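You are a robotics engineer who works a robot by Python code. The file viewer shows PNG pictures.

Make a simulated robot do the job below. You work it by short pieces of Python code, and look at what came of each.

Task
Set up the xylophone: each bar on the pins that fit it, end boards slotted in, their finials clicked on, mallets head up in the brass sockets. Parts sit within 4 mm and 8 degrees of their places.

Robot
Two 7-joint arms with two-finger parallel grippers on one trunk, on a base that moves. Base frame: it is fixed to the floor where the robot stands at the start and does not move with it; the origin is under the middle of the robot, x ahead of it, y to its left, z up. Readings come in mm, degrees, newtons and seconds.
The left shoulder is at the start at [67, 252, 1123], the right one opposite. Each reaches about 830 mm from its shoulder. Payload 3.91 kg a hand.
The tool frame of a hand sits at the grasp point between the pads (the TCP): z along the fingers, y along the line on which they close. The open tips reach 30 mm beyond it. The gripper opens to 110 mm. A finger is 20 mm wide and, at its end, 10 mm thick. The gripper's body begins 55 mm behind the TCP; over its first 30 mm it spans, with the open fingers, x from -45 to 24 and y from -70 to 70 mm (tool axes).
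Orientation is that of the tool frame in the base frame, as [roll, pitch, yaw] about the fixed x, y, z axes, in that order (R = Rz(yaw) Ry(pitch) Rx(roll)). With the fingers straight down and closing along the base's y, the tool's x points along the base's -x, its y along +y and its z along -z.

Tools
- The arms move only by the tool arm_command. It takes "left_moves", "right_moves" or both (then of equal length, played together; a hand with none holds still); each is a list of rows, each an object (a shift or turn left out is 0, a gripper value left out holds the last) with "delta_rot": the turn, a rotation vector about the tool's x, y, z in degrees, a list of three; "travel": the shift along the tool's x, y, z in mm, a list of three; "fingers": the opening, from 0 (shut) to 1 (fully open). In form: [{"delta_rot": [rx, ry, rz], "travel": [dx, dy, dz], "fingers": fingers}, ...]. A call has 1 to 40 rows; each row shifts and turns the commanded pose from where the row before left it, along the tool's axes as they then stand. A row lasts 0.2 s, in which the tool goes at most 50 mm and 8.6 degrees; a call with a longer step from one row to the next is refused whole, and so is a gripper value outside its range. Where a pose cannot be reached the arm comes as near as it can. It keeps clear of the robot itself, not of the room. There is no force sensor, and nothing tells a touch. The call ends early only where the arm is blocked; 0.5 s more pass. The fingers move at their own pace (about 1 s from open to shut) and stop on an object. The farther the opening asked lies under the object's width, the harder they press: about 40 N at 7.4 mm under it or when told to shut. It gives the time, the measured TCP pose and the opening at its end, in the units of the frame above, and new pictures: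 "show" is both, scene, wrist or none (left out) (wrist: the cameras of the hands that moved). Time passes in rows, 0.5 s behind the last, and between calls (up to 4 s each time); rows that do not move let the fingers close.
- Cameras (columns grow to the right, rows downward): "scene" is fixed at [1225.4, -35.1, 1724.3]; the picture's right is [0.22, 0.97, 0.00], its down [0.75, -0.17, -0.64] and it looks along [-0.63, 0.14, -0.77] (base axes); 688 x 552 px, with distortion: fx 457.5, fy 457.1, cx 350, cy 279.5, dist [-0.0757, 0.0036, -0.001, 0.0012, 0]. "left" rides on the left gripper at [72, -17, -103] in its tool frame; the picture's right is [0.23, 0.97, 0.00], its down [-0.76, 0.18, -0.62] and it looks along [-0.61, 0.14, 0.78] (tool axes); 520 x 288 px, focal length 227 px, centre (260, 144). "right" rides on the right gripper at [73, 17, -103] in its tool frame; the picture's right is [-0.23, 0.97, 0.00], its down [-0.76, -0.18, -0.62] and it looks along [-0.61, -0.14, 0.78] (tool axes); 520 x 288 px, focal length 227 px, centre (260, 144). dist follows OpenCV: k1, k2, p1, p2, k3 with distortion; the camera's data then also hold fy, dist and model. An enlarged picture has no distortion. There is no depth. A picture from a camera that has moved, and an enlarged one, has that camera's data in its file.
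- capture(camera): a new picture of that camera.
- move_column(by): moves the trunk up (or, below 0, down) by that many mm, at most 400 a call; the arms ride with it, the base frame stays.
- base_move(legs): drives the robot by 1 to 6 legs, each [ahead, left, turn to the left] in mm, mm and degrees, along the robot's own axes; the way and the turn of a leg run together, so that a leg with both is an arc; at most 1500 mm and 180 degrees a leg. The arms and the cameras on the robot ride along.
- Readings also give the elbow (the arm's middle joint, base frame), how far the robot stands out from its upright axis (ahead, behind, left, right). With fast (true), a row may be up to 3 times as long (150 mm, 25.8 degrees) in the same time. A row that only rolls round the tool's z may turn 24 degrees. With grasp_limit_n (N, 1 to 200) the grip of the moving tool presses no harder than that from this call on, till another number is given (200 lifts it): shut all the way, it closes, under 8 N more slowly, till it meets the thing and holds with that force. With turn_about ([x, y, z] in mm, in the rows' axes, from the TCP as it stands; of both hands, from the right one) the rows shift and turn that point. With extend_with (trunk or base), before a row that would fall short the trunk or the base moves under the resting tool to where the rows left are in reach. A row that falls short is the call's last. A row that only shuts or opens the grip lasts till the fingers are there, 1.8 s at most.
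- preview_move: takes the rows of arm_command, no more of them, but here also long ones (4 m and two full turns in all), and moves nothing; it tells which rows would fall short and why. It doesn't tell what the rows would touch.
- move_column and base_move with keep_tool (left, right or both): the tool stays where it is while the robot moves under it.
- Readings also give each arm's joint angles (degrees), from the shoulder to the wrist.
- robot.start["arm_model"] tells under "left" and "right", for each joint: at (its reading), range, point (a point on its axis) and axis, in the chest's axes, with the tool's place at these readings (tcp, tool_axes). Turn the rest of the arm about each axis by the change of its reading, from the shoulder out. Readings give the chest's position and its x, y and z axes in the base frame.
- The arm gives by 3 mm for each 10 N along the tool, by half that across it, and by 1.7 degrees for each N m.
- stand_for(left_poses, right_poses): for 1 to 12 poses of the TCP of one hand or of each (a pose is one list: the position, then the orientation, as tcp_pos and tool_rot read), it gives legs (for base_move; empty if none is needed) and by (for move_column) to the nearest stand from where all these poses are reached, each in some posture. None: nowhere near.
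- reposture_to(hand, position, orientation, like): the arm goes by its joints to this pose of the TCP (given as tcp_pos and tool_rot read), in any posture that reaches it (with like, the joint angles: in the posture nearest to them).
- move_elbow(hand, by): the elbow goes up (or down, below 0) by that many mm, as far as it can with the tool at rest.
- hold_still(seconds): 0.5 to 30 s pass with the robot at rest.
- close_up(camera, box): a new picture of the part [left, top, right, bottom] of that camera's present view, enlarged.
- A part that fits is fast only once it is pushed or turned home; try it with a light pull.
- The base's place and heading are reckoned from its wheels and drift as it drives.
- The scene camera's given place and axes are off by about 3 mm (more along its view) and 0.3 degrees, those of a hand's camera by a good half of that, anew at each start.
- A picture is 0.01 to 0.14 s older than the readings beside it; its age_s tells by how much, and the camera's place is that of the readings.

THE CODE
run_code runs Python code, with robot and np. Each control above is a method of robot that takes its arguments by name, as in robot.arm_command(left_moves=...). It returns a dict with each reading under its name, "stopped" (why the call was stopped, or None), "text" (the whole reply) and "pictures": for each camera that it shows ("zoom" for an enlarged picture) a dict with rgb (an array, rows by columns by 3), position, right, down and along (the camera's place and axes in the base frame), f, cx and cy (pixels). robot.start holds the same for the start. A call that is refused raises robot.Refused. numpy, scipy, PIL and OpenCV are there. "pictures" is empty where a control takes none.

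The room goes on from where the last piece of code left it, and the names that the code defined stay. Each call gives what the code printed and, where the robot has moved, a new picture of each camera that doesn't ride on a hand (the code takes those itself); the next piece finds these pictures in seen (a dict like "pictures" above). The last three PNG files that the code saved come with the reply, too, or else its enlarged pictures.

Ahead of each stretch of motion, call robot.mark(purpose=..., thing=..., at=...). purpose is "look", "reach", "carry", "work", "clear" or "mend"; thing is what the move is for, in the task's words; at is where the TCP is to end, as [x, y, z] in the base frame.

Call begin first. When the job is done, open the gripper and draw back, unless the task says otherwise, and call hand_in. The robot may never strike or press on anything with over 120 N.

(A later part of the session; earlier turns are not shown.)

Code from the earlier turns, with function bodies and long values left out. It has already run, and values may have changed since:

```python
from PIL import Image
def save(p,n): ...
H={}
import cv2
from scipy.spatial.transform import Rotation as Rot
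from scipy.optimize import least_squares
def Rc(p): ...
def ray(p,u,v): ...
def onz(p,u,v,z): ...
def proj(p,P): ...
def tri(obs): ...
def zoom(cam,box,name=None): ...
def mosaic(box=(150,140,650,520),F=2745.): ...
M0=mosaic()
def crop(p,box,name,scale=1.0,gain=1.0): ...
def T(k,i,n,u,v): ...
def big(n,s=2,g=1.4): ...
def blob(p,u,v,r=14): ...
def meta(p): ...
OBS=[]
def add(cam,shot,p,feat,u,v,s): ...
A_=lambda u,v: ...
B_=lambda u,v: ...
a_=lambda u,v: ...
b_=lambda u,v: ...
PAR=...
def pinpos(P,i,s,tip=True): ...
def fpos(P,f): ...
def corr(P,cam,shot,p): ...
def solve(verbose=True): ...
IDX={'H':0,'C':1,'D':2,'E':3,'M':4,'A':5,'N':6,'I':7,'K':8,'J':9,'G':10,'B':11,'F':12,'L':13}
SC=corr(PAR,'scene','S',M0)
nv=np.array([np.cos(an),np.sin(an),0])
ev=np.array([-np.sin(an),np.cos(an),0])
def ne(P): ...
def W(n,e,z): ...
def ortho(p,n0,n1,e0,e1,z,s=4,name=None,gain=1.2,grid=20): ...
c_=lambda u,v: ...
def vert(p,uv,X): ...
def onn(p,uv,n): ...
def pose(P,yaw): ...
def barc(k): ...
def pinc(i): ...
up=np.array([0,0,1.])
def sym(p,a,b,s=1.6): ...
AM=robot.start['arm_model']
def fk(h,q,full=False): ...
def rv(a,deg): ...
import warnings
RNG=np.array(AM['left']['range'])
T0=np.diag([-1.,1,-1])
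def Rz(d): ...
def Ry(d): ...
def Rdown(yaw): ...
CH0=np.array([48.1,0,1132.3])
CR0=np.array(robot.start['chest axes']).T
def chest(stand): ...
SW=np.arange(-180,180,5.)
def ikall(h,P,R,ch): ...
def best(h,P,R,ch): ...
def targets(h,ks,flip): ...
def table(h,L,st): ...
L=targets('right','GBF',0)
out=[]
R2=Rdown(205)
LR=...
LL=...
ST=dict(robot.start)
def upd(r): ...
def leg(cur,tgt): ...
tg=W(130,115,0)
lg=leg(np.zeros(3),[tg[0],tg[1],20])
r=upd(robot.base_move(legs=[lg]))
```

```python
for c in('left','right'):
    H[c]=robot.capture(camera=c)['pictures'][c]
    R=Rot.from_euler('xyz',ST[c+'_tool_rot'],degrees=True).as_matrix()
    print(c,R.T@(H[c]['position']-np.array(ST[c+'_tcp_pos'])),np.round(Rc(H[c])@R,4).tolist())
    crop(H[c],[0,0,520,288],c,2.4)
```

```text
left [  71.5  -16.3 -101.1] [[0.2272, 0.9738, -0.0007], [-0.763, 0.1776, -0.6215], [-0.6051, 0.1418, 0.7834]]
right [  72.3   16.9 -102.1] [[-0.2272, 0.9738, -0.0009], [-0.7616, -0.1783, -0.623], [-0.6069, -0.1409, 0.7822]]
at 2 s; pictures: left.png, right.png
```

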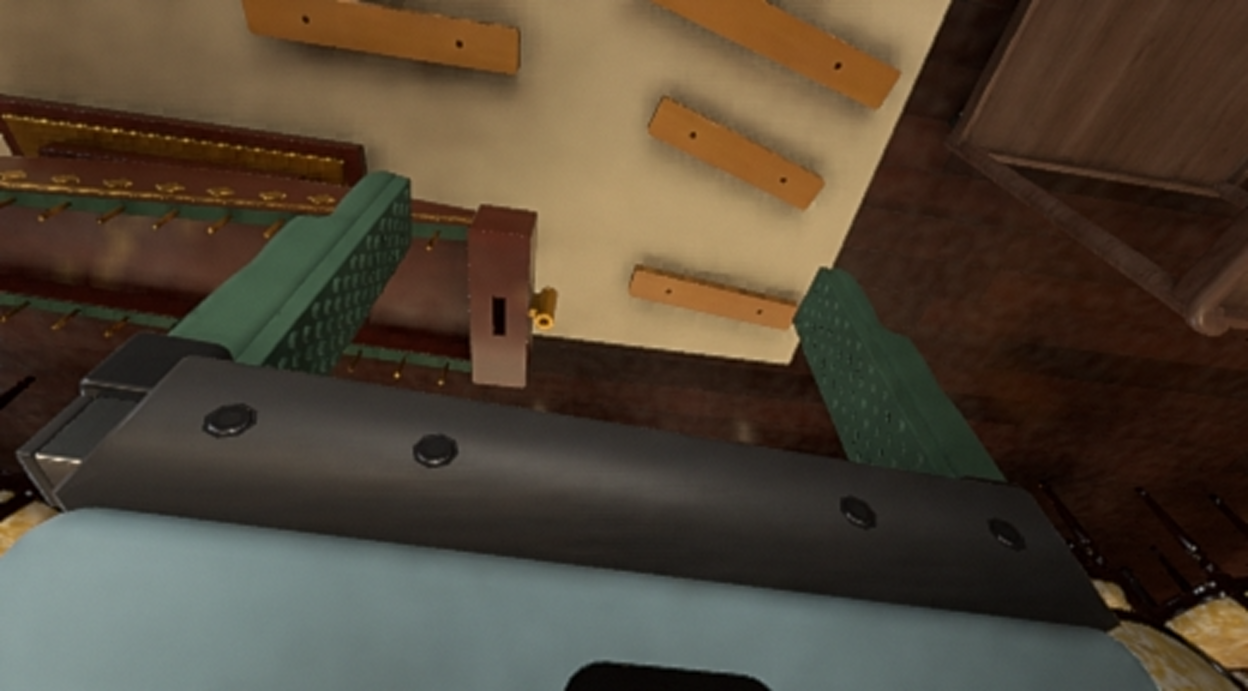

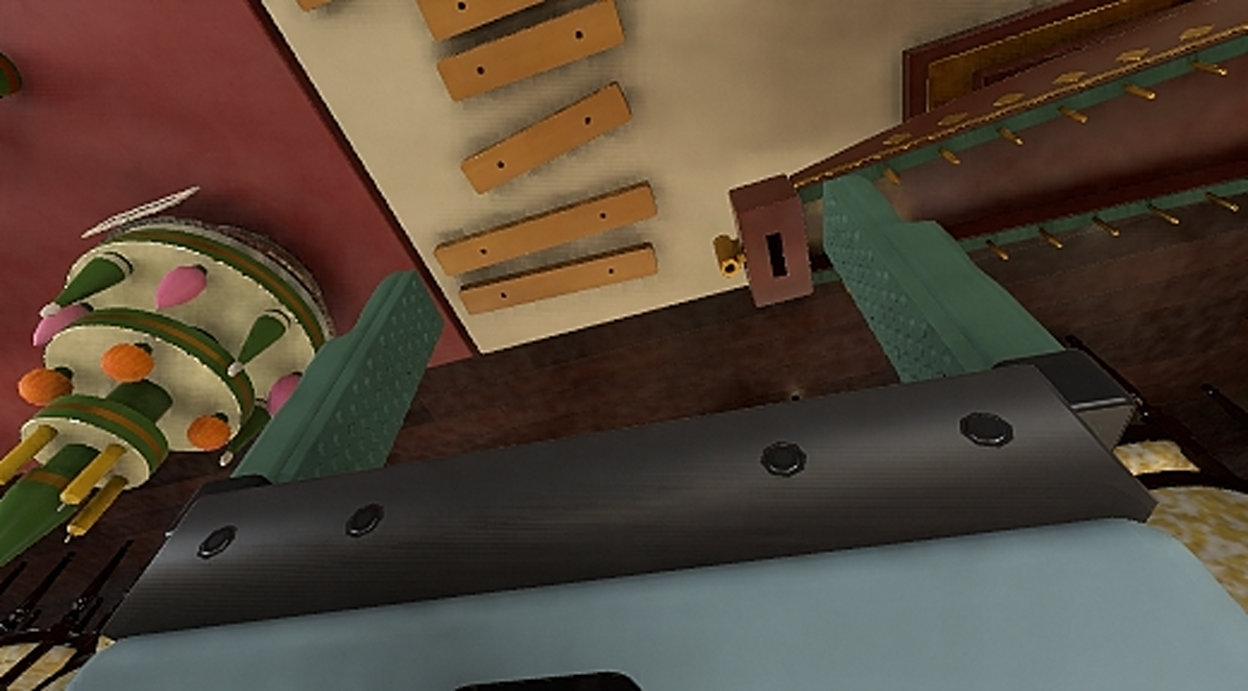

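```python
from scipy.ndimage import map_coordinates, gaussian_filter
from scipy.spatial import ConvexHull
print(H['left']['position'],H['right']['position'])
STAND={'L0':0,'R0':0};CUR=1;PIV={1:np.array([69.9,161.3,0])}
PAR[('stand',1)]=np.zeros(3)
def standT(P,k):
    if k==0: return np.eye(3),np.zeros(3)
    s=P[('stand',k)];R=Rz(s[2]);return R,PIV[k]-R@PIV[k]+np.array([s[0],s[1],0])
def corr(P,cam,shot,p):
    c=P[cam];R=Rc(p);pos=np.array(p['position'],float)+R.T@c[:3];R=Rot.from_rotvec(np.radians(c[3:])).as_matrix()@R
    if cam!='scene':
        if ('shot',shot) in P:
            s=P[('shot',shot)];pos=pos+s[:3];R=R@Rot.from_rotvec(np.radians(s[3:])).as_matrix().T
        A,t=standT(P,STAND.get(shot,CUR));pos=A@pos+t;R=R@A.T
    q=dict(p);q.update(position=pos,right=R[0],down=R[1],along=R[2]);return q
def zat(cam,X,q,half=43):
    u,v=proj(q,X)
    if cam=='scene':
        x,y=(u-q['cx'])/q['f'],(v-q['cy'])/q['f'];k=1-0.0757*(x*x+y*y)+.0036*(x*x+y*y)**2;u,v=350+457.5*x*k,279.5+457.1*y*k
        x0=int(np.clip(u-57,0,688-114));y0=int(np.clip(v-45,0,552-91));return zoom(cam,[x0,y0,x0+114,y0+91])
    hv=int(half*288/520);x0=int(np.clip(u-half,0,520-2*half));y0=int(np.clip(v-hv,0,288-2*hv));return zoom(cam,[x0,y0,x0+2*half,y0+2*hv])
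def grad(p,s=1.0):
    im=np.sqrt(p['rgb'].astype(np.float32)/255)
    return gaussian_filter(im,(s,s,0),order=(0,1,0)),gaussian_filter(im,(s,s,0),order=(1,0,0))
TH=np.radians(np.arange(0,360,15));RING=np.c_[np.cos(TH),np.sin(TH),0*TH]
def hull(q,X,n=120):
    uv=proj(q,X);c=uv[ConvexHull(uv).vertices];c=np.r_[c,c[:1]];s=np.r_[0,np.cumsum(np.linalg.norm(np.diff(c,axis=0),axis=1))]
    t=(np.arange(n)+.5)/n*s[-1];pt=np.c_[np.interp(t,s,c[:,0]),np.interp(t,s,c[:,1])];d=np.roll(pt,-1,0)-np.roll(pt,1,0);d/=np.linalg.norm(d,axis=1)[:,None]
    return pt,np.c_[d[:,1],-d[:,0]]
def edgefit(G,pt,nr,rad):
    def sc(D):
        U=pt[None,:,0]+D[:,None,0]-.5;V=pt[None,:,1]+D[:,None,1]-.5;U=U.astype(np.float32);V=V.astype(np.float32)
        g=cv2.remap(G[0],U,V,cv2.INTER_LINEAR)*nr[None,:,0,None]+cv2.remap(G[1],U,V,cv2.INTER_LINEAR)*nr[None,:,1,None]
        return np.sqrt(np.linalg.norm(g,axis=2)).mean(1)
    a=np.arange(-rad,rad+.1,1.);D=np.array(np.meshgrid(a,a)).reshape(2,-1).T;s=sc(D);d=D[np.argmax(s)]
    a=np.arange(-1,1.01,.1);D=d+np.array(np.meshgrid(a,a)).reshape(2,-1).T;s2=sc(D);return D[np.argmax(s2)],s2.max()/np.median(s)
PROF=[(0,2.),(22.5,2.),(24.3,1.65),(25.6,1.0),(26.1,.4)]
def pinshape(F,z0=0): return np.concatenate([F+RING*r+max(h,z0)*up for h,r in PROF])
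def draw(q,shapes,name,s=1):
    im=cv2.resize((255*(q['rgb']/255.)**.8).astype(np.uint8),None,fx=s,fy=s,interpolation=cv2.INTER_CUBIC)
    for pt,col in shapes:
        for u,v in pt*s-.5:
            if 0<=u<im.shape[1]-1 and 0<=v<im.shape[0]-1: im[int(round(v)),int(round(u))]=col
    if name: Image.fromarray(im).save(name+'.png')
    return im
G=grad(M0);sh=[]
for i in range(14):
    for s in(0,1):
        pt,nr=hull(SC,pinshape(pinpos(PAR,i,s,False)));d,sc=edgefit(G,pt,nr,6);sh.append((pt[::2]+d,(0,255,255)));print(i,s,d,round(sc,2),end=' | ')
im=draw(SC,sh,None,4);Image.fromarray(im[4*1080:4*1340,4*1450:4*1740]).save('a.png')
```

```text
[ 164.4  632.3 1260.8] [ 518.3  -20.1 1271.4]
0 0 [ 0.3 -0.5] 2.29 | 0 1 [-0.1  0.1] 2.23 | 1 0 [ 0.3 -0.7] 2.33 | 1 1 [-0.   0.5] 2.07 | 2 0 [0.1 0.6] 2.23 | 2 1 [0.1 0.1] 2.19 | 3 0 [ 0.3 -0.4] 2.31 | 3 1 [0.1 0.3] 2.07 | 4 0 [ 0.3 -0.6] 2.39 | 4 1 [0.2 0.6] 2.15 | 5 0 [ 0.3 -0.5] 2.45 | 5 1 [0.3 0.7] 2.09 | 6 0 [ 0.3 -0.8] 2.32 | 6 1 [0.3 0.9] 2.07 | 7 0 [-0.1  1.1] 2.19 | 7 1 [0.5 0.4] 2.07 | 8 0 [-0.   1.1] 2.17 | 8 1 [0.4 0.9] 2.07 | 9 0 [-0.1  1.1] 2.18 | 9 1 [0.3 0.8] 2.1 | 10 0 [-0.2  1.1] 2.1 | 10 1 [0.3 1. ] 1.98 | 11 0 [ 0.5 -1. ] 2.34 | 11 1 [0.4 1. ] 1.94 | 12 0 [ 0.4 -0.8] 2.35 | 12 1 [0.5 0.7] 1.91 | 13 0 [-0.4  1. ] 2.0 | 13 1 [0.4 1.2] 1.96 |
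at 2 s; pictures: a.png
```

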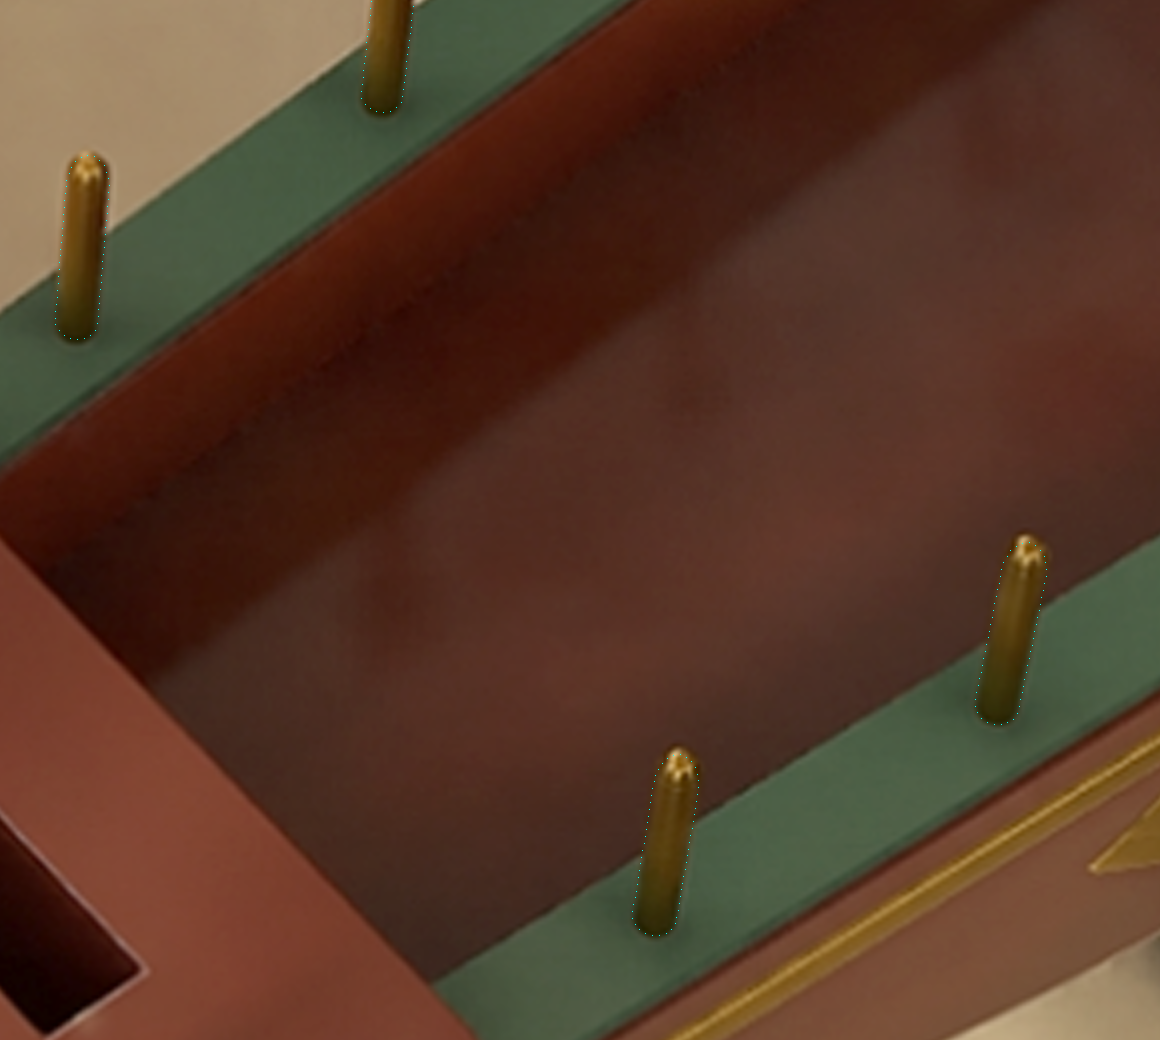

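```python
PROF=[(-.4,2.05),(23,2.05),(24.8,1.65),(26.1,1.0),(26.6,.4)]
MNT={'left':np.array([72.4,-16.9,-102.6]),'right':np.array([72.6,16.9,-102.6])}
def Rread(h): return Rot.from_euler('xyz',ST[h+'_tool_rot'],degrees=True).as_matrix()
def avg(h,p):
    if h=='scene': return p
    p=dict(p);p['position']=.5*(np.array(p['position'])+np.array(ST[h+'_tcp_pos'])+Rread(h)@MNT[h]);return p
_fpos=fpos
def fpos(P,f):
    if f[0]=='pin': return pinpos(P,f[1],f[2],False)+13*up
    return _fpos(P,f)
def solve(verbose=True,show=None):
    for cam,shot,p,f,u,v,s in OBS:
        if cam!='scene' and ('shot',shot) not in PAR: PAR[('shot',shot)]=np.zeros(6)
        if f[0]=='hole' and f not in PAR: PAR[f]=onz(p,u,v,755)[:2]
        if f[0]=='pt' and f not in PAR: PAR[f]=onz(p,u,v,900)
    keys=list(PAR);ix=np.cumsum([0]+[len(PAR[k]) for k in keys])
    un=lambda x:{k:x[ix[i]:ix[i+1]] for i,k in enumerate(keys)}
    groups={}
    for o in OBS: groups.setdefault((o[0],o[1]),[]).append(o)
    pre=[(g,np.array([[(o[4]-o[2]['cx'])/o[2]['f'],(o[5]-o[2]['cy'])/o[2]['f']] for o in g]),np.array([o[2]['f']/o[6] for o in g])[:,None]) for g in groups.values()]
    feats=list({o[3] for o in OBS})
    def res(x):
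        P=un(x);r=[];F={f:fpos(P,f) for f in feats}
        for g,xy,w in pre:
            q=corr(P,g[0][0],g[0][1],g[0][2]); Y=(np.array([F[o[3]] for o in g])-q['position'])@np.array([q['right'],q['down'],q['along']]).T
            r.append(((Y[:,:2]/Y[:,2:]-xy)*w).ravel())
        r.append(P['scene']/[3,3,5,.3,.3,.3]);r.append(P['left']/[1.7,1.7,2.5,.17,.17,.17]);r.append(P['right']/[1.7,1.7,2.5,.17,.17,.17])
        for k in keys:
            if k[0]=='shot': r.append(P[k]/[.6,.6,.6,.05,.05,.05])
            if k[0]=='stand': r.append(P[k]/[10,10,1.])
        return np.concatenate(r)
    s=least_squares(res,np.concatenate([PAR[k] for k in keys]),x_scale='jac',loss='soft_l1',f_scale=2,max_nfev=12,ftol=1e-4)
    PAR.update(un(s.x)); cov=np.linalg.pinv(s.jac.T@s.jac); sd=un(np.sqrt(np.diag(cov)))
    global SC; SC=corr(PAR,'scene','S',M0)
    if verbose:
        print('rms',np.sqrt(np.mean(s.fun**2)))
        for k in keys:
            if k[0] not in('hole','pt') and (k[0]!='shot' or show is None or k[1] in show): print(k,np.round(PAR[k],2).tolist(),np.round(sd[k],2).tolist())
        j=0
        for g in groups.values():
            for o in g:
                if np.hypot(*s.fun[j:j+2])>3.5: print('  out',o[1],o[3],s.fun[j:j+2])
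                j+=2
OBS[:]=[o for o in OBS if not(o[0]=='scene' and o[3][0] in('tip','foot') and o[3][1]%3)]
for i in range(14):
    for s in(0,1):
        pt,nr=hull(SC,pinshape(pinpos(PAR,i,s,False)));d,sc=edgefit(G,pt,nr,4);add('scene','S',M0,('pin',i,s),*(proj(SC,fpos(PAR,('pin',i,s)))+d),.6)
def tile(ims,name,cols=6):
    if not ims: return
    while len(ims)%cols: ims.append(np.zeros_like(ims[0]))
    Image.fromarray(np.vstack([np.hstack(ims[i:i+cols]) for i in range(0,len(ims),cols)])).save(name+'.png')
def patch(im,uv,txt,r=90):
    M=np.array([[1,0,r-round(uv[0])],[0,1,r-round(uv[1])]],float);o=cv2.warpAffine(im,M,(2*r,2*r));cv2.putText(o,txt,(2,12),0,.45,(255,255,255));return o
def measure(h,shot,feats,rad=3.,base=None,commit=True):
    STAND.setdefault(shot,CUR)
    p0=base or avg(h,robot.capture(camera=h)['pictures'][h]);q0=corr(PAR,h,shot,p0);ims=[];out=[]
    for f in feats:
        X=fpos(PAR,f);u,v=proj(q0,X);dep=(X-q0['position'])@q0['along']
        if not(3<u<517 and 3<v<285) or dep<0: continue
        z=zat(h,X,q0,43 if dep>230 else 65);z['position']=p0['position'];q=corr(PAR,h,shot,z);k=q['f']/dep
        if f[0]=='pin': shp=pinshape(X-13*up)
        else: shp=X+RING*3.1
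        pt,nr=hull(q,shp);d,sc=edgefit(grad(z,1.3),pt,nr,int(rad*k)+1);uv=proj(q,X)+d
        ims.append(patch(draw(q,[(pt[::2]+d,(0,255,255))],None),uv,f'{f[1]},{f[2]} {d[0]/k:.1f},{d[1]/k:.1f} s{sc:.1f}'))
        out.append((h,shot,meta(z),f,float(uv[0]),float(uv[1]),.7 if f[0]=='hole' else 1.))
    if commit: OBS.extend(out)
    return ims,out
i1,o1=measure('left','L1',[('hole',k,i) for k in'JLMN' for i in(0,1)]+[('pin',i,0) for i in(7,8,9,13)]+[('pin',12,1),('pin',13,1)],8,commit=False)
i2,o2=measure('right','R1',[('hole',k,i) for k in'DEFG' for i in(0,1)]+[('pin',i,s) for i in(2,3,4,5) for s in(0,1)],8,commit=False)
tile(i1+i2,'a')
```

```text
at 2 s; pictures: a.png
```

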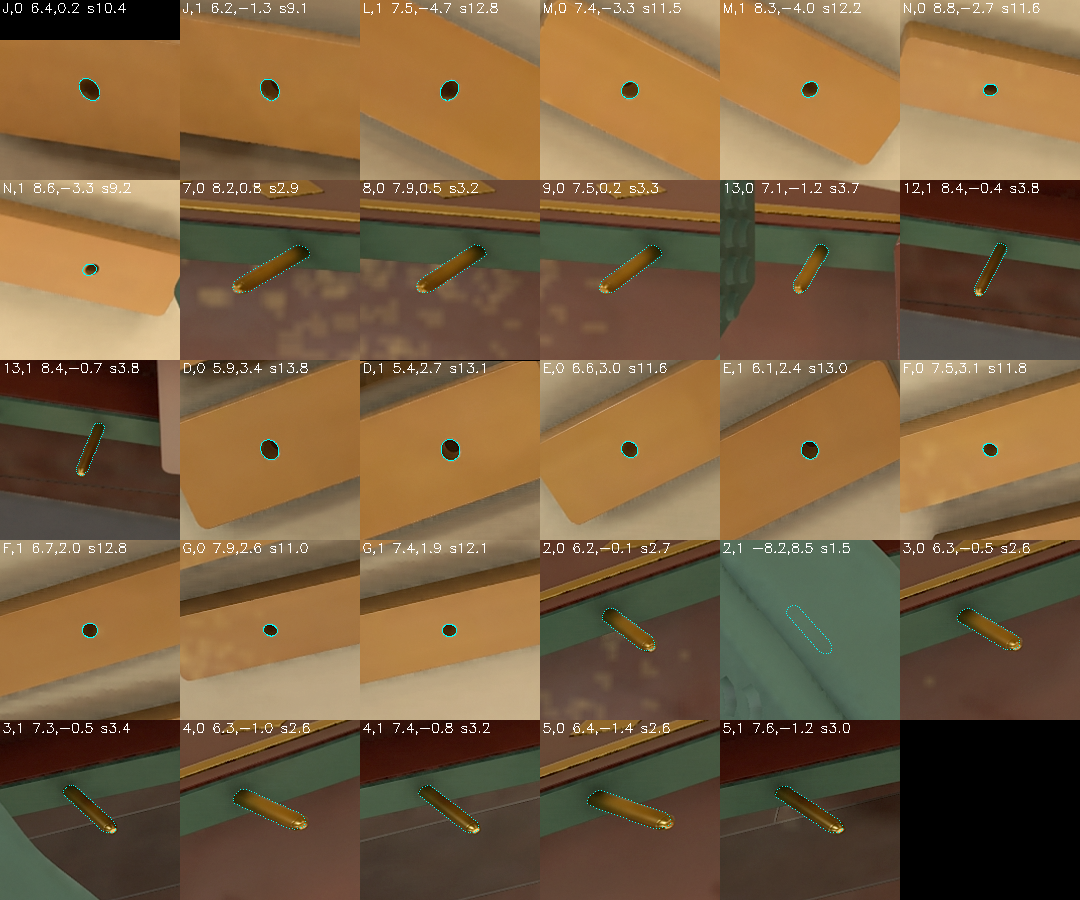

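```python
import time
OBS.extend(o1+[o for o in o2 if o[3]!=('pin',2,1)]);t=time.time();solve();print(time.time()-t)
def toW(P,R=None):
    A,t=standT(PAR,CUR);return (A@P+t) if R is None else (A@P+t,A@R)
def toB(P,R=None):
    A,t=standT(PAR,CUR);return A.T@(P-t) if R is None else (A.T@(P-t),A.T@R)
def readW(h): return toW(np.array(ST[h+'_tcp_pos']),Rread(h))
def yawof(R): return np.degrees(np.arctan2(R[1,0],R[0,0]))%360
def chW(): return toW(np.array(ST['chest position']),np.array(ST['chest axes']).T)
CMD={h:(np.array(ST[h+'_tcp_pos']),Rread(h)) for h in AM};GRIP={'left':1.,'right':1.}   # commanded poses, odometry frame
def cmdW(h): return toW(*CMD[h])
from scipy.ndimage import gaussian_filter1d
def path(h,wps,vmax=42,wmax=8.,rnd=35,n=None,start=None):
    # wps: (P, R or yaw or None, opening mm or None) in the world; corners rounded, eased in and out
    P0,R0=start or cmdW(h);Ps=[P0];Rs=[R0];gs=[GRIP[h]*110]
    for w in wps:
        w=list(w)+[None]*(3-len(w));Ps.append(np.array(w[0],float));Rs.append(Rs[-1] if w[1] is None else (Rdown(w[1]) if np.ndim(w[1])==0 else w[1]));gs.append(gs[-1] if w[2] is None else w[2])
    Ps=np.array(Ps);rvs=np.array([Rot.from_matrix(Rs[i+1]@Rs[i].T).as_rotvec(degrees=True) for i in range(len(wps))]);V=np.r_[np.zeros((1,3)),np.cumsum(rvs,0)]
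    T=np.r_[0,np.cumsum(np.maximum(np.maximum(np.linalg.norm(np.diff(Ps,axis=0),axis=1)/vmax,np.linalg.norm(rvs,axis=1)/wmax),.01))]
    dt=.02;pad=2.;tt=np.arange(-pad,T[-1]+pad,dt);Y=np.c_[Ps,V,gs];Y=np.stack([np.interp(tt,T,Y[:,j]) for j in range(7)],1)
    wd=max(int(2*rnd/vmax/dt)|1,1);hw=wd//2*dt;Y=np.stack([np.convolve(np.pad(Y[:,j],wd//2,mode='edge'),np.ones(wd)/wd,'valid') for j in range(7)],1)
    n=n or int(np.ceil(T[-1]+2*hw));ts=np.linspace(-hw,T[-1]+hw,n+1)[1:];Y=np.stack([np.interp(ts,tt,Y[:,j]) for j in range(7)],1)
    out=[(y[:3],Rot.from_rotvec(y[3:6],degrees=True).as_matrix()@R0,y[6]) for y in Y];out[-1]=(Ps[-1],Rs[-1],gs[-1]);return out
def rows(h,pl):
    P,R=cmdW(h);out=[]
    for p,r,g in pl:
        out.append(dict(travel=np.round(R.T@(p-P),3).tolist(),delta_rot=np.round(Rot.from_matrix(R.T@r).as_rotvec(degrees=True),4).tolist(),fingers=round(float(np.clip(g/110,0,1)),4)));P,R=p,r
    return out
def go(left=None,right=None,**kw):
    pl={h:list(p) for h,p in(('left',left),('right',right)) if p};n=max(map(len,pl.values()))
    for p in pl.values(): p+=[p[-1]]*(n-len(p))
    r=upd(robot.arm_command(**{h+'_moves':rows(h,p) for h,p in pl.items()},**kw))
    for h,p in pl.items():
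        CMD[h]=toB(p[-1][0],p[-1][1]);GRIP[h]=p[-1][2]/110;P,R=readW(h)
        print(h,'t',r['t'],'at',ne(P),'err',ne(P-p[-1][0]),Rot.from_matrix(R@p[-1][1].T).as_rotvec(degrees=True).round(2).tolist(),'grip',r[h+'_grip_width'],'q',r[h+'_joint angles'],'elb',ne(toW(np.array(r[h+'_elbow']))))
    if r['stopped']: print(r['text'])
    return r
def boxpts(n0,n1,e0,e1,z0,z1,s=10):
    g=np.meshgrid(*[np.linspace(a,b,max(2,int(abs(b-a)/s)+1)) for a,b in((n0,n1),(e0,e1),(z0,z1))]);g=np.stack([x.ravel() for x in g],1);return g[:,:1]*nv+g[:,1:2]*ev+g[:,2:]*up
def cyl(n,e,r,z0,z1): return np.concatenate([W(n,e,z)+RING[::2]*r for z in np.linspace(z0,z1,max(2,int((z1-z0)/8)))])
OB={'malR':np.r_[cyl(386,-56,4,778,935),cyl(386,-56,19,933,953)],'malL':np.r_[cyl(388,225,4,778,935),cyl(388,225,19,933,953)],
 'eb1':boxpts(338,434,28,43,778,902),'eb2':boxpts(338,434,129,144,778,902),'finR':cyl(386,-140,12,778,822),'holder':boxpts(334,436,-175,340,778,778,15),
 'blkR':boxpts(655,760,-212,-160,825,874),'blkL':boxpts(625,790,402,454,825,874),'socks':np.r_[cyl(707,-228,10,825,874),cyl(707,469,10,825,874)],
 'pins':np.concatenate([np.array([pinpos(PAR,i,s)+1.5*up,pinpos(PAR,i,s,False)]) for i in range(14) for s in(0,1)])}
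def dbox(Y,lo,hi): return np.linalg.norm(np.maximum(np.maximum(np.array(lo)-Y,Y-np.array(hi)),0),axis=1).min()
def dcap(X,a,b,r):
    d=b-a;t=np.clip((X-a)@d/(d@d),0,1);return np.linalg.norm(X-a-t[:,None]*d,axis=1).min()-r
def check(h,pl,held=None,thr=25,skip=()):
    ch=chW();q=np.array(ST[h+'_joint angles']);s=1 if h=='left' else -1;S=ch[0]+ch[1]@np.array([20,252.*s,0]);res={};mm=99
    for j,(P,R,g) in enumerate(pl):
        r=ikall(h,P,R,ch)
        if r is None: print('unreachable',j);continue
        Q,mg,el=r;i=np.argmin(((Q-q)**2).sum(1)+200*np.maximum(0,5-mg.min(1)));q=Q[i];mm=min(mm,mg[i].min());w=P-190*R[:,2];E=el[i]
        for k,X in OB.items():
            if k in skip: continue
            Y=(X-P)@R;D=dict(fing=dbox(Y,[-10,-g/2-15,-55],[10,g/2+15,30]),body=dbox(Y,[-45,-70,-125],[30,70,-55]),cam=dbox(Y,[40,-17*s-25,-140],[100,-17*s+25,-85]),wrist=dcap(X,P-140*R[:,2],w,62),fore=dcap(X,w+(E-w)*.3,E,82),upper=dcap(X,S,E,60))
            if held is not None: D['held']=dbox(Y,*held)
            for a,d in D.items():
                if d<thr and d<res.get((k,a),(99,))[0]: res[(k,a)]=(round(float(d)),j)
    print(h,len(pl),'rows; margin',round(mm),'q',q,'elbow',ne(E),'close:',res)
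for q_ in[(68,412),(20,448),(120,505)]:
    x,y=cv2.undistortPoints(np.array([[q_]],float),np.array([[457.5,0,350],[0,457.1,279.5],[0,0,1]]),np.array([-0.0757,0.0036,-0.001,0.0012,0]))[0,0];print(ne(onz(SC,SC['cx']+SC['f']*x,SC['cy']+SC['f']*y,750)))
print(ne(cmdW('right')[0]),ne(cmdW('left')[0]))
ZG=lambda: PAR['zb'][0]+21
cH,aH=barc('H');pR=path('right',[(cH+up*150,aH+180,54),(cH+up*75,None)]);check('right',pR)
cJ,aJ=barc('J');pL=path('left',[(W(522,325,990),aJ,56),(cJ+up*75,None)]);check('left',pL)
n=max(len(pR),len(pL));print(robot.preview_move(right_moves=rows('right',pR))['text']);print(robot.preview_move(left_moves=rows('left',pL))['text'])
```

```text
rms 0.3704846265328752
scene [-0.73, 1.47, 1.65, 0.02, 0.4, 0.29] [1.88, 1.94, 2.75, 0.04, 0.07, 0.08]
left [0.0, 0.29, -0.01, -0.1, -0.08, -0.04] [1.53, 1.36, 1.67, 0.08, 0.08, 0.08]
right [0.04, -0.07, -0.96, -0.1, 0.02, -0.03] [1.5, 1.35, 1.66, 0.08, 0.09, 0.09]
xy [590.21, 408.57, 2.01, 39.98, 81.83, 4.48, 864.85, 25.44] [1.65, 1.58, 0.0, 0.11, 0.27, 0.02, 1.86, 0.17]
zb [754.13] [2.09]
('shot', 'L0') [0.12, 0.24, -0.05, 0.02, 0.01, -0.0] [0.56, 0.57, 0.46, 0.04, 0.05, 0.04]
('shot', 'R0') [-0.14, -0.04, 0.15, 0.0, 0.01, -0.01] [0.56, 0.56, 0.53, 0.05, 0.05, 0.04]
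('stand', 1) [0.19, -0.8, -0.57] [0.98, 1.24, 0.06]
('shot', 'L1') [0.03, -0.61, 0.24, -0.04, -0.0, 0.0] [0.55, 0.64, 0.47, 0.05, 0.05, 0.04]
('shot', 'R1') [0.1, 0.44, -0.22, -0.0, -0.0, 0.02] [0.55, 0.6, 0.53, 0.05, 0.05, 0.05]
0.9221549034118652
[ 366.2 -814.8  750. ]
[ 387.3 -933.4  750. ]
[ 635.5 -787.7  750. ]
[ 528.3 -264.4 1169.4] [ 492.7  510.  1159.8]
right 11 rows; margin -1 q [  62.    79.   -56.1  142.7 -112.7   84.6 -122.9] elbow [ 210.5 -466.1 1059.8] close: {('holder', 'fing'): (23, 10)}
left 17 rows; margin 5 q [-34.6 139.4  34.6 130.5  82.6 -49.2  -2.7] elbow [ 481.2  544.3 1222.5] close: {}
right hand would fall short: row 8 (row 8: joint 4 at its end (1 is at the shoulder); short by 19.0 mm and 0.0 degrees; another posture of the arm reaches the last pose; with extend_with the robot looks for a place from which the rows are in reach)
every row is in reach
at 2 s; pictures: scene
```

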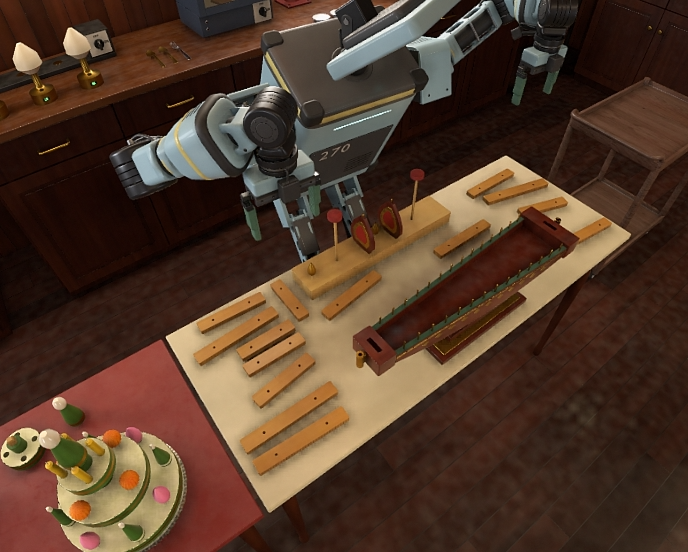

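```python
def camT(h,z):  # camera in the tool frame
    Rm=Rc(H[h])@Rread0[h];c=PAR[h];q=dict(z);R=Rot.from_rotvec(np.radians(c[3:])).as_matrix()@RM[h]
    q.update(position=MNT[h]+RM[h].T@c[:3],right=R[0],down=R[1],along=R[2]);return q
Rread0={h:Rread(h) for h in AM}
m=np.array([[0.2272,0.9738,0],[-0.7622,0.1779,-0.6224],[-0.6061,0.1414,0.7827]]);U,S_,Vt=np.linalg.svd(m);m=U@Vt
RM={'left':m,'right':m*np.array([[-1,1,-1],[1,-1,1],[1,-1,1]])}
ims=[]
for h in AM:
    q0=camT(h,H[h])
    for sg in(-1,1):
        z=zat(h,np.array([0,sg*57,22.]),q0,43);q=camT(h,z);sh=[]
        t=np.linspace(0,1,40)[:,None];c=lambda x,y,zz:np.array([x,sg*y,zz])
        for a,b in[(c(10,55,30),c(-10,55,30)),(c(10,55,30),c(10,65,30)),(c(10,55,30),c(10,55,0)),(c(-10,55,30),c(-10,55,0)),(c(10,65,30),c(10,65,0))]: sh.append((proj(q,a+t*(b-a)),(255,255,0)))
        ims.append(draw(q,sh,None,1.4))
tile(ims,'a',2)
cE,aE=barc('E');pR=path('right',[(cE+up*130+Rdown(aE)[:,0]*14,aE,54),(cE+up*75+Rdown(aE)[:,0]*10,None)]);check('right',pR)
print(robot.preview_move(right_moves=rows('right',pR))['text'])
```

```text
right 13 rows; margin 6 q [109.1  66.3 -96.1  93.8 -94.6  76.1 -74. ] elbow [ 308.5 -445.2 1095.1] close: {}
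every row is in reach
at 2 s; pictures: scene, a.png
```

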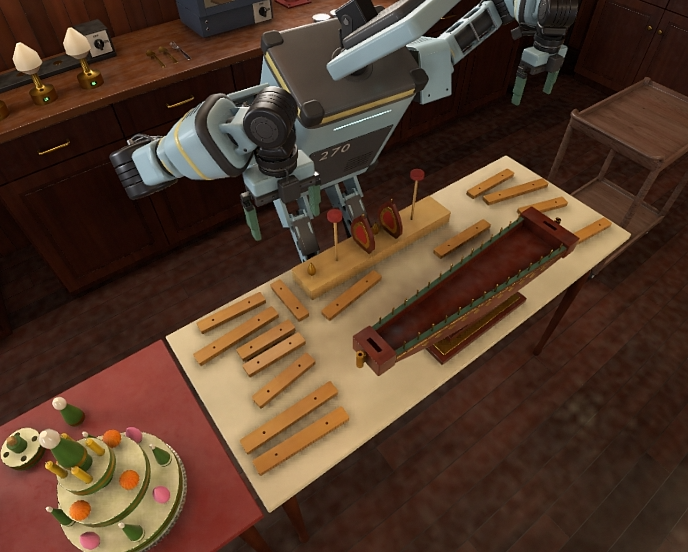

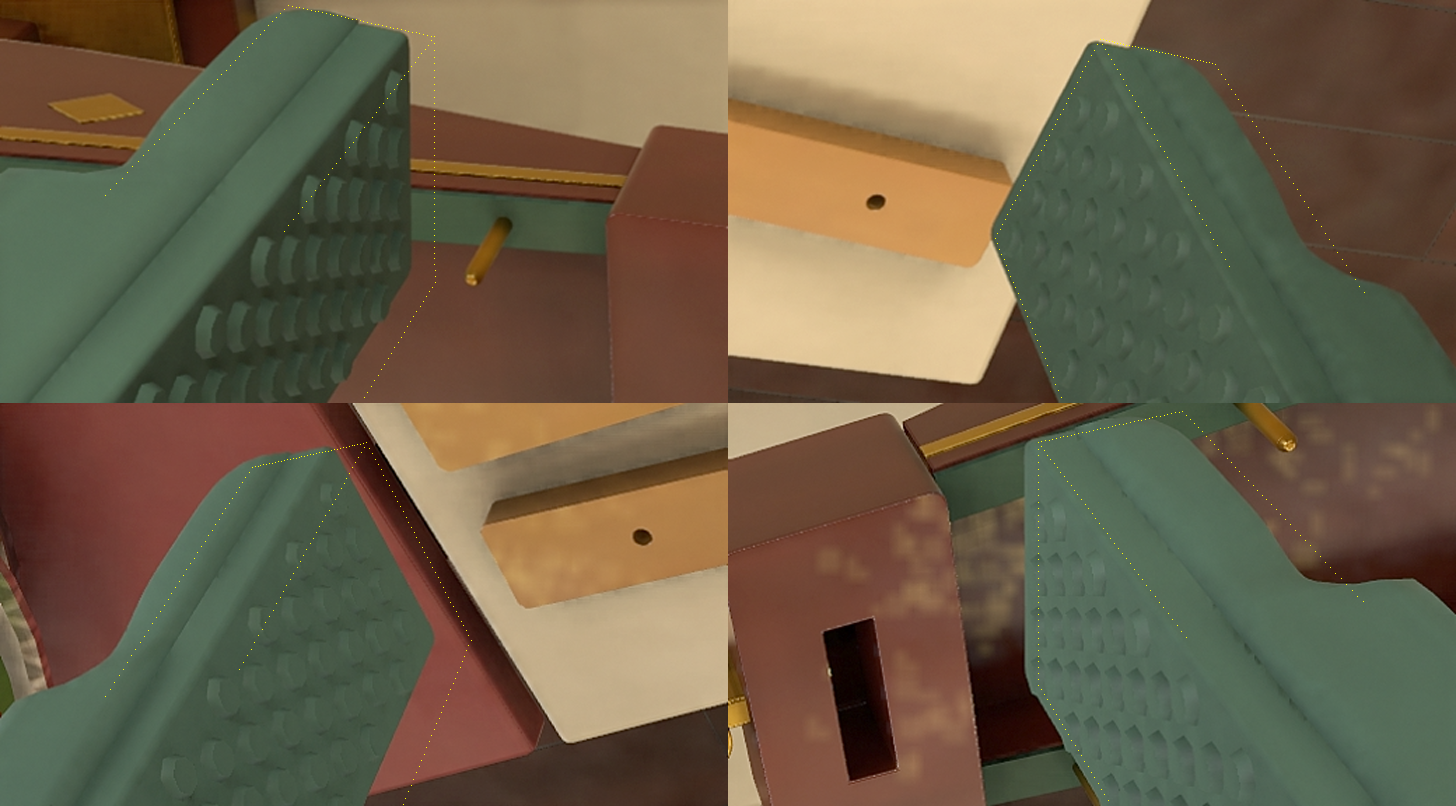

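```python
FO=[]
for h,sg,a,b in[('left',-1,(410,31),(411,272)),('left',1,(364,40),(263,236)),('right',-1,(337,42),(434,234)),('right',1,(297,38),(297,277))]:
    z=zat(h,np.array([0,sg*57,22.]),camT(h,H[h]),43)
    for x,uv in((1,a),(-1,b)): FO.append((h,x,sg,(np.array(uv)/1.4-[z['cx'],z['cy']])/z['f']))
PAR['fing']=np.array([10,55.8,30.])
def extra(P):
    r=[(P['fing']-[10,55.8,30])/[.3,.5,.4]]
    for h,x,sg,xy in FO:
        c=P[h];Y=Rot.from_rotvec(np.radians(c[3:])).as_matrix()@RM[h]@(P['fing']*[x,sg,1]-MNT[h]-RM[h].T@c[:3]);r.append((Y[:2]/Y[2]-xy)*150/.25)
    return r
import inspect
def solve(verbose=True,show=None):
    for cam,shot,p,f,u,v,s in OBS:
        if cam!='scene' and ('shot',shot) not in PAR: PAR[('shot',shot)]=np.zeros(6)
        if f[0]=='hole' and f not in PAR: PAR[f]=onz(p,u,v,755)[:2]
        if f[0]=='pt' and f not in PAR: PAR[f]=onz(p,u,v,900)
    keys=list(PAR);ix=np.cumsum([0]+[len(PAR[k]) for k in keys])
    un=lambda x:{k:x[ix[i]:ix[i+1]] for i,k in enumerate(keys)}
    groups={}
    for o in OBS: groups.setdefault((o[0],o[1]),[]).append(o)
    pre=[(g,np.array([[(o[4]-o[2]['cx'])/o[2]['f'],(o[5]-o[2]['cy'])/o[2]['f']] for o in g]),np.array([o[2]['f']/o[6] for o in g])[:,None]) for g in groups.values()]
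    feats=list({o[3] for o in OBS})
    def res(x):
        P=un(x);r=[];F={f:fpos(P,f) for f in feats}
        for g,xy,w in pre:
            q=corr(P,g[0][0],g[0][1],g[0][2]); Y=(np.array([F[o[3]] for o in g])-q['position'])@np.array([q['right'],q['down'],q['along']]).T
            r.append(((Y[:,:2]/Y[:,2:]-xy)*w).ravel())
        r.append(P['scene']/[3,3,5,.3,.3,.3]);r.append(P['left']/[1.7,1.7,2.5,.17,.17,.17]);r.append(P['right']/[1.7,1.7,2.5,.17,.17,.17])
        for k in keys:
            if k[0]=='shot': r.append(P[k]/[.6,.6,.6,.05,.05,.05])
            if k[0]=='stand': r.append(P[k]/[10,10,1.])
        return np.concatenate(r+extra(P))
    s=least_squares(res,np.concatenate([PAR[k] for k in keys]),x_scale='jac',loss='soft_l1',f_scale=2,max_nfev=12,ftol=1e-4)
    PAR.update(un(s.x)); cov=np.linalg.pinv(s.jac.T@s.jac); sd=un(np.sqrt(np.diag(cov)))
    global SC; SC=corr(PAR,'scene','S',M0)
    if verbose:
        print('rms',np.sqrt(np.mean(s.fun**2)))
        for k in keys:
            if k[0] not in('hole','pt') and (show is None or (k[0]=='shot' and k[1] in show) or k==('stand',CUR) or k in show): print(k,np.round(PAR[k],2).tolist(),np.round(sd[k],2).tolist())
        j=0
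        for g in groups.values():
            for o in g:
                if np.hypot(*s.fun[j:j+2])>3.5 and (show is None or o[1] in show): print('  out',o[1],o[3],s.fun[j:j+2])
                j+=2
solve()
OFF=lambda k:max(0,(81.8+4.48*IDX[k])/2-50)
def grasp(k,flip=0):
    c,a=barc(k);R=Rdown(a+flip);return c+up*21+R[:,0]*OFF(k),R
gE,RE=grasp('E');gJ,RJ=grasp('J')
pR=path('right',[(gE+up*120+RE[:,0]*14,RE,54),(gE+up*54+RE[:,0]*10,None)],n=17)
pL=path('left',[(gJ+up*200+RJ[:,0]*14,RJ,54),(gJ+up*54+RJ[:,0]*10,None)]);check('right',pR);check('left',pL)
print(robot.preview_move(right_moves=rows('right',pR))['text'],robot.preview_move(left_moves=rows('left',pL))['text'])
```

```text
rms 0.3699295737726662
scene [0.43, 0.41, 1.92, 0.07, 0.39, 0.36] [1.34, 1.43, 1.26, 0.04, 0.06, 0.05]
left [0.97, 0.67, -0.24, -0.1, -0.13, -0.01] [0.21, 0.36, 1.03, 0.07, 0.06, 0.05]
right [1.84, 0.03, -0.76, -0.1, -0.02, 0.01] [0.26, 0.37, 1.04, 0.08, 0.07, 0.06]
xy [590.0, 410.01, 2.01, 39.98, 81.77, 4.49, 865.07, 25.45] [0.9, 0.64, 0.0, 0.05, 0.17, 0.02, 1.17, 0.17]
zb [754.16] [1.27]
('shot', 'L0') [0.1, 0.25, -0.25, 0.02, 0.01, 0.0] [0.54, 0.56, 0.41, 0.04, 0.05, 0.04]
('shot', 'R0') [-0.1, -0.27, 0.13, -0.01, 0.0, -0.01] [0.54, 0.57, 0.53, 0.05, 0.05, 0.04]
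('stand', 1) [0.58, -1.45, -0.53] [0.77, 0.87, 0.06]
('shot', 'L1') [-0.01, -0.27, 0.21, -0.01, -0.01, -0.01] [0.54, 0.57, 0.45, 0.04, 0.04, 0.04]
('shot', 'R1') [0.02, 0.26, -0.07, 0.01, 0.01, -0.0] [0.54, 0.56, 0.43, 0.05, 0.05, 0.04]
fing [9.79, 55.8, 30.03] [0.11, 0.37, 0.39]
right 17 rows; margin 5 q [108.9  66.1 -95.7  93.9 -94.7  76.3 -73.7] elbow [ 309.8 -445.4 1094.5] close: {}
left 16 rows; margin 5 q [-28.3 141.5  25.1 130.9  84.1 -42.   -5.3] elbow [ 473.4  537.8 1249.3] close: {}
every row is in reach every row is in reach
at 2 s; pictures: scene, 097_zoom.png, 098_zoom.png, 099_zoom.png
```

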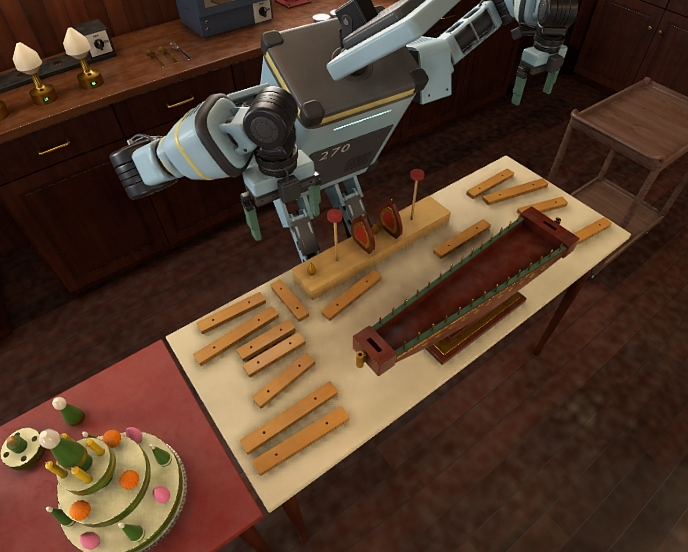

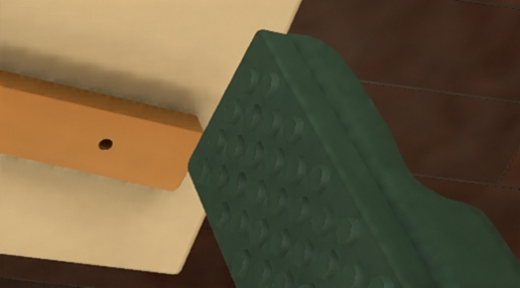

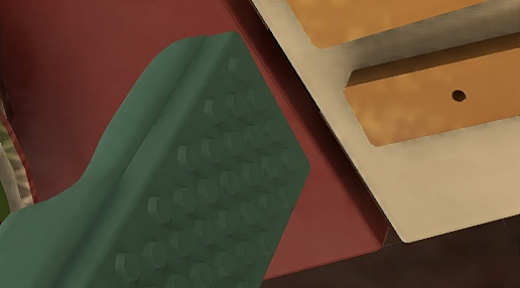

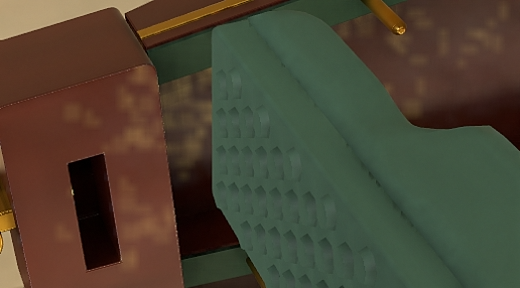

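```python
robot.mark(purpose='reach',thing='bars',at=toB(pR[-1][0]).round().tolist())
r=go(left=pL,right=pR)
i1,o1=measure('left','L2',[('hole','J',0),('hole','J',1)],4,commit=False)
i2,o2=measure('right','R2',[('hole',k,i) for k in'CDEF' for i in(0,1)],4,commit=False)
tile(i1+i2,'a')
def snap(hs=('left','right'),name='h',s=1.6):
    ims=[]
    for c in hs:
        H[c]=robot.capture(camera=c)['pictures'][c];ims.append(draw(H[c],[],None,s))
    tile(ims,name,len(hs))
snap()
```

```text
left t 6.3 at [522.6 339.1 829. ] err [ 0.5  0.8 -0.2] [0.09, 0.04, -0.16] grip 54.0 q [-33.9, 134.0, 33.3, 130.9, 81.9, -51.0, -7.2] elb [ 463.7  567.2 1216.8]
right t 6.3 at [ 595.3 -353.2  828.5] err [ 0.8  0.3 -0.7] [-0.19, 0.12, 0.12] grip 54.0 q [115.9, 65.3, -105.3, 93.8, -92.0, 73.1, -73.4] elb [ 314.8 -446.2 1110.9]
at 6 s; pictures: scene, a.png, h.png
```

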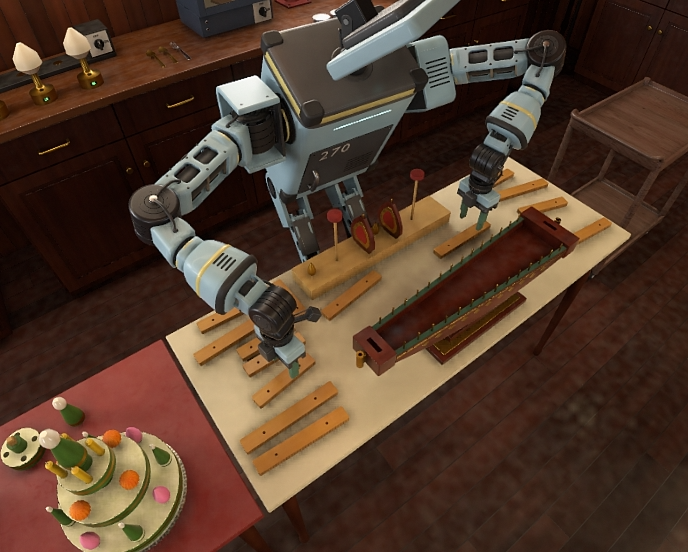

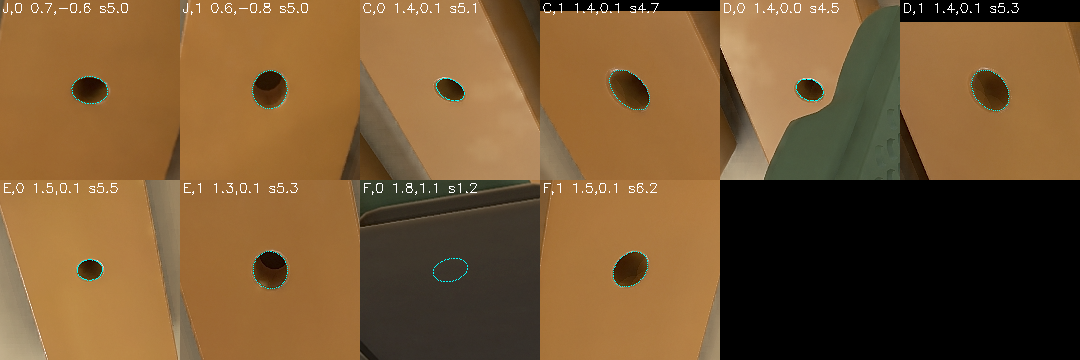

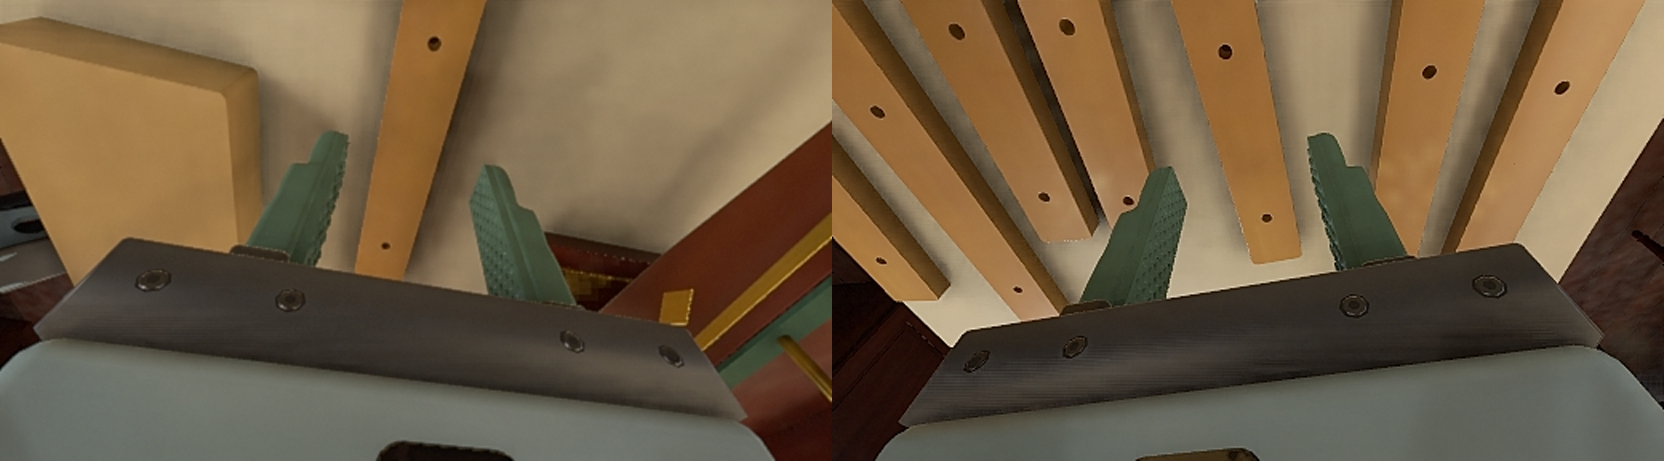

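```python
OBS.extend(o1+[o for o in o2 if o[3]!=('hole','F',0)]);solve(show=['L2','R2','left','right','zb','xy'])
def visTCP(h,shot):
    p=[o for o in OBS if o[1]==shot][0][2];q=corr(PAR,h,shot,p);t=camT(h,p)
    R=Rc(q).T@Rc(t);return q['position']-R@t['position'],R
def sync(h,shot,rot=True):
    P,R=visTCP(h,shot);P0,R0=cmdW(h);print(h,'vision-cmd',ne(P-P0),Rot.from_matrix(R@R0.T).as_rotvec(degrees=True).round(2).tolist());CMD[h]=toB(P,R if rot else R0)
sync('left','L2');sync('right','R2')
gE,RE=grasp('E');gJ,RJ=grasp('J')
def grip(pl,g,k=1): return pl+[(pl[-1][0],pl[-1][1],g)]*k
pR=grip(path('right',[(gE+up*25,RE,46),(gE,None)],vmax=25,rnd=15),20);pL=grip(path('left',[(gJ+up*25,RJ,46),(gJ,None)],vmax=25,rnd=15),20)
robot.mark(purpose='reach',thing='bars',at=toB(gE).round().tolist())
r=go(left=pL,right=pR)
snap()
```

```text
rms 0.3819235127815355
left [0.97, 0.69, -0.21, -0.1, -0.13, -0.01] [0.2, 0.34, 0.83, 0.07, 0.05, 0.05]
right [1.78, 0.05, -0.7, -0.09, -0.02, 0.01] [0.23, 0.33, 0.82, 0.07, 0.06, 0.05]
xy [590.02, 410.02, 2.01, 39.98, 81.77, 4.49, 865.07, 25.45] [0.76, 0.6, 0.0, 0.04, 0.16, 0.02, 0.88, 0.16]
zb [754.16] [0.92]
('stand', 1) [0.49, -1.5, -0.54] [0.68, 0.75, 0.05]
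('shot', 'L2') [-0.06, -0.73, 0.18, -0.02, -0.0, -0.01] [0.44, 0.54, 0.46, 0.05, 0.05, 0.05]
('shot', 'R2') [-0.79, -0.12, 0.0, -0.02, 0.08, -0.02] [0.57, 0.48, 0.41, 0.05, 0.07, 0.04]
left vision-cmd [-0.2  0.2 -0. ] [-0.12, 0.12, -0.0]
right vision-cmd [ 0.4  0.4 -0.7] [-0.24, 0.1, 0.08]
left t 8.0 at [522.6 328.3 775.7] err [0.5 0.1 0.5] [0.05, 0.13, -0.21] grip 33.0 q [-44.8, 136.4, 36.2, 126.5, 73.6, -49.5, -2.2] elb [ 486.   551.3 1170.9]
right t 8.0 at [ 597.1 -362.8  775.7] err [1.3 0.6 0.5] [0.48, 0.18, 0.09] grip 33.7 q [110.3, 63.4, -106.3, 88.7, -92.8, 66.5, -76.1] elb [ 323.1 -440.4 1089.1]
at 8 s; pictures: scene, h.png
```

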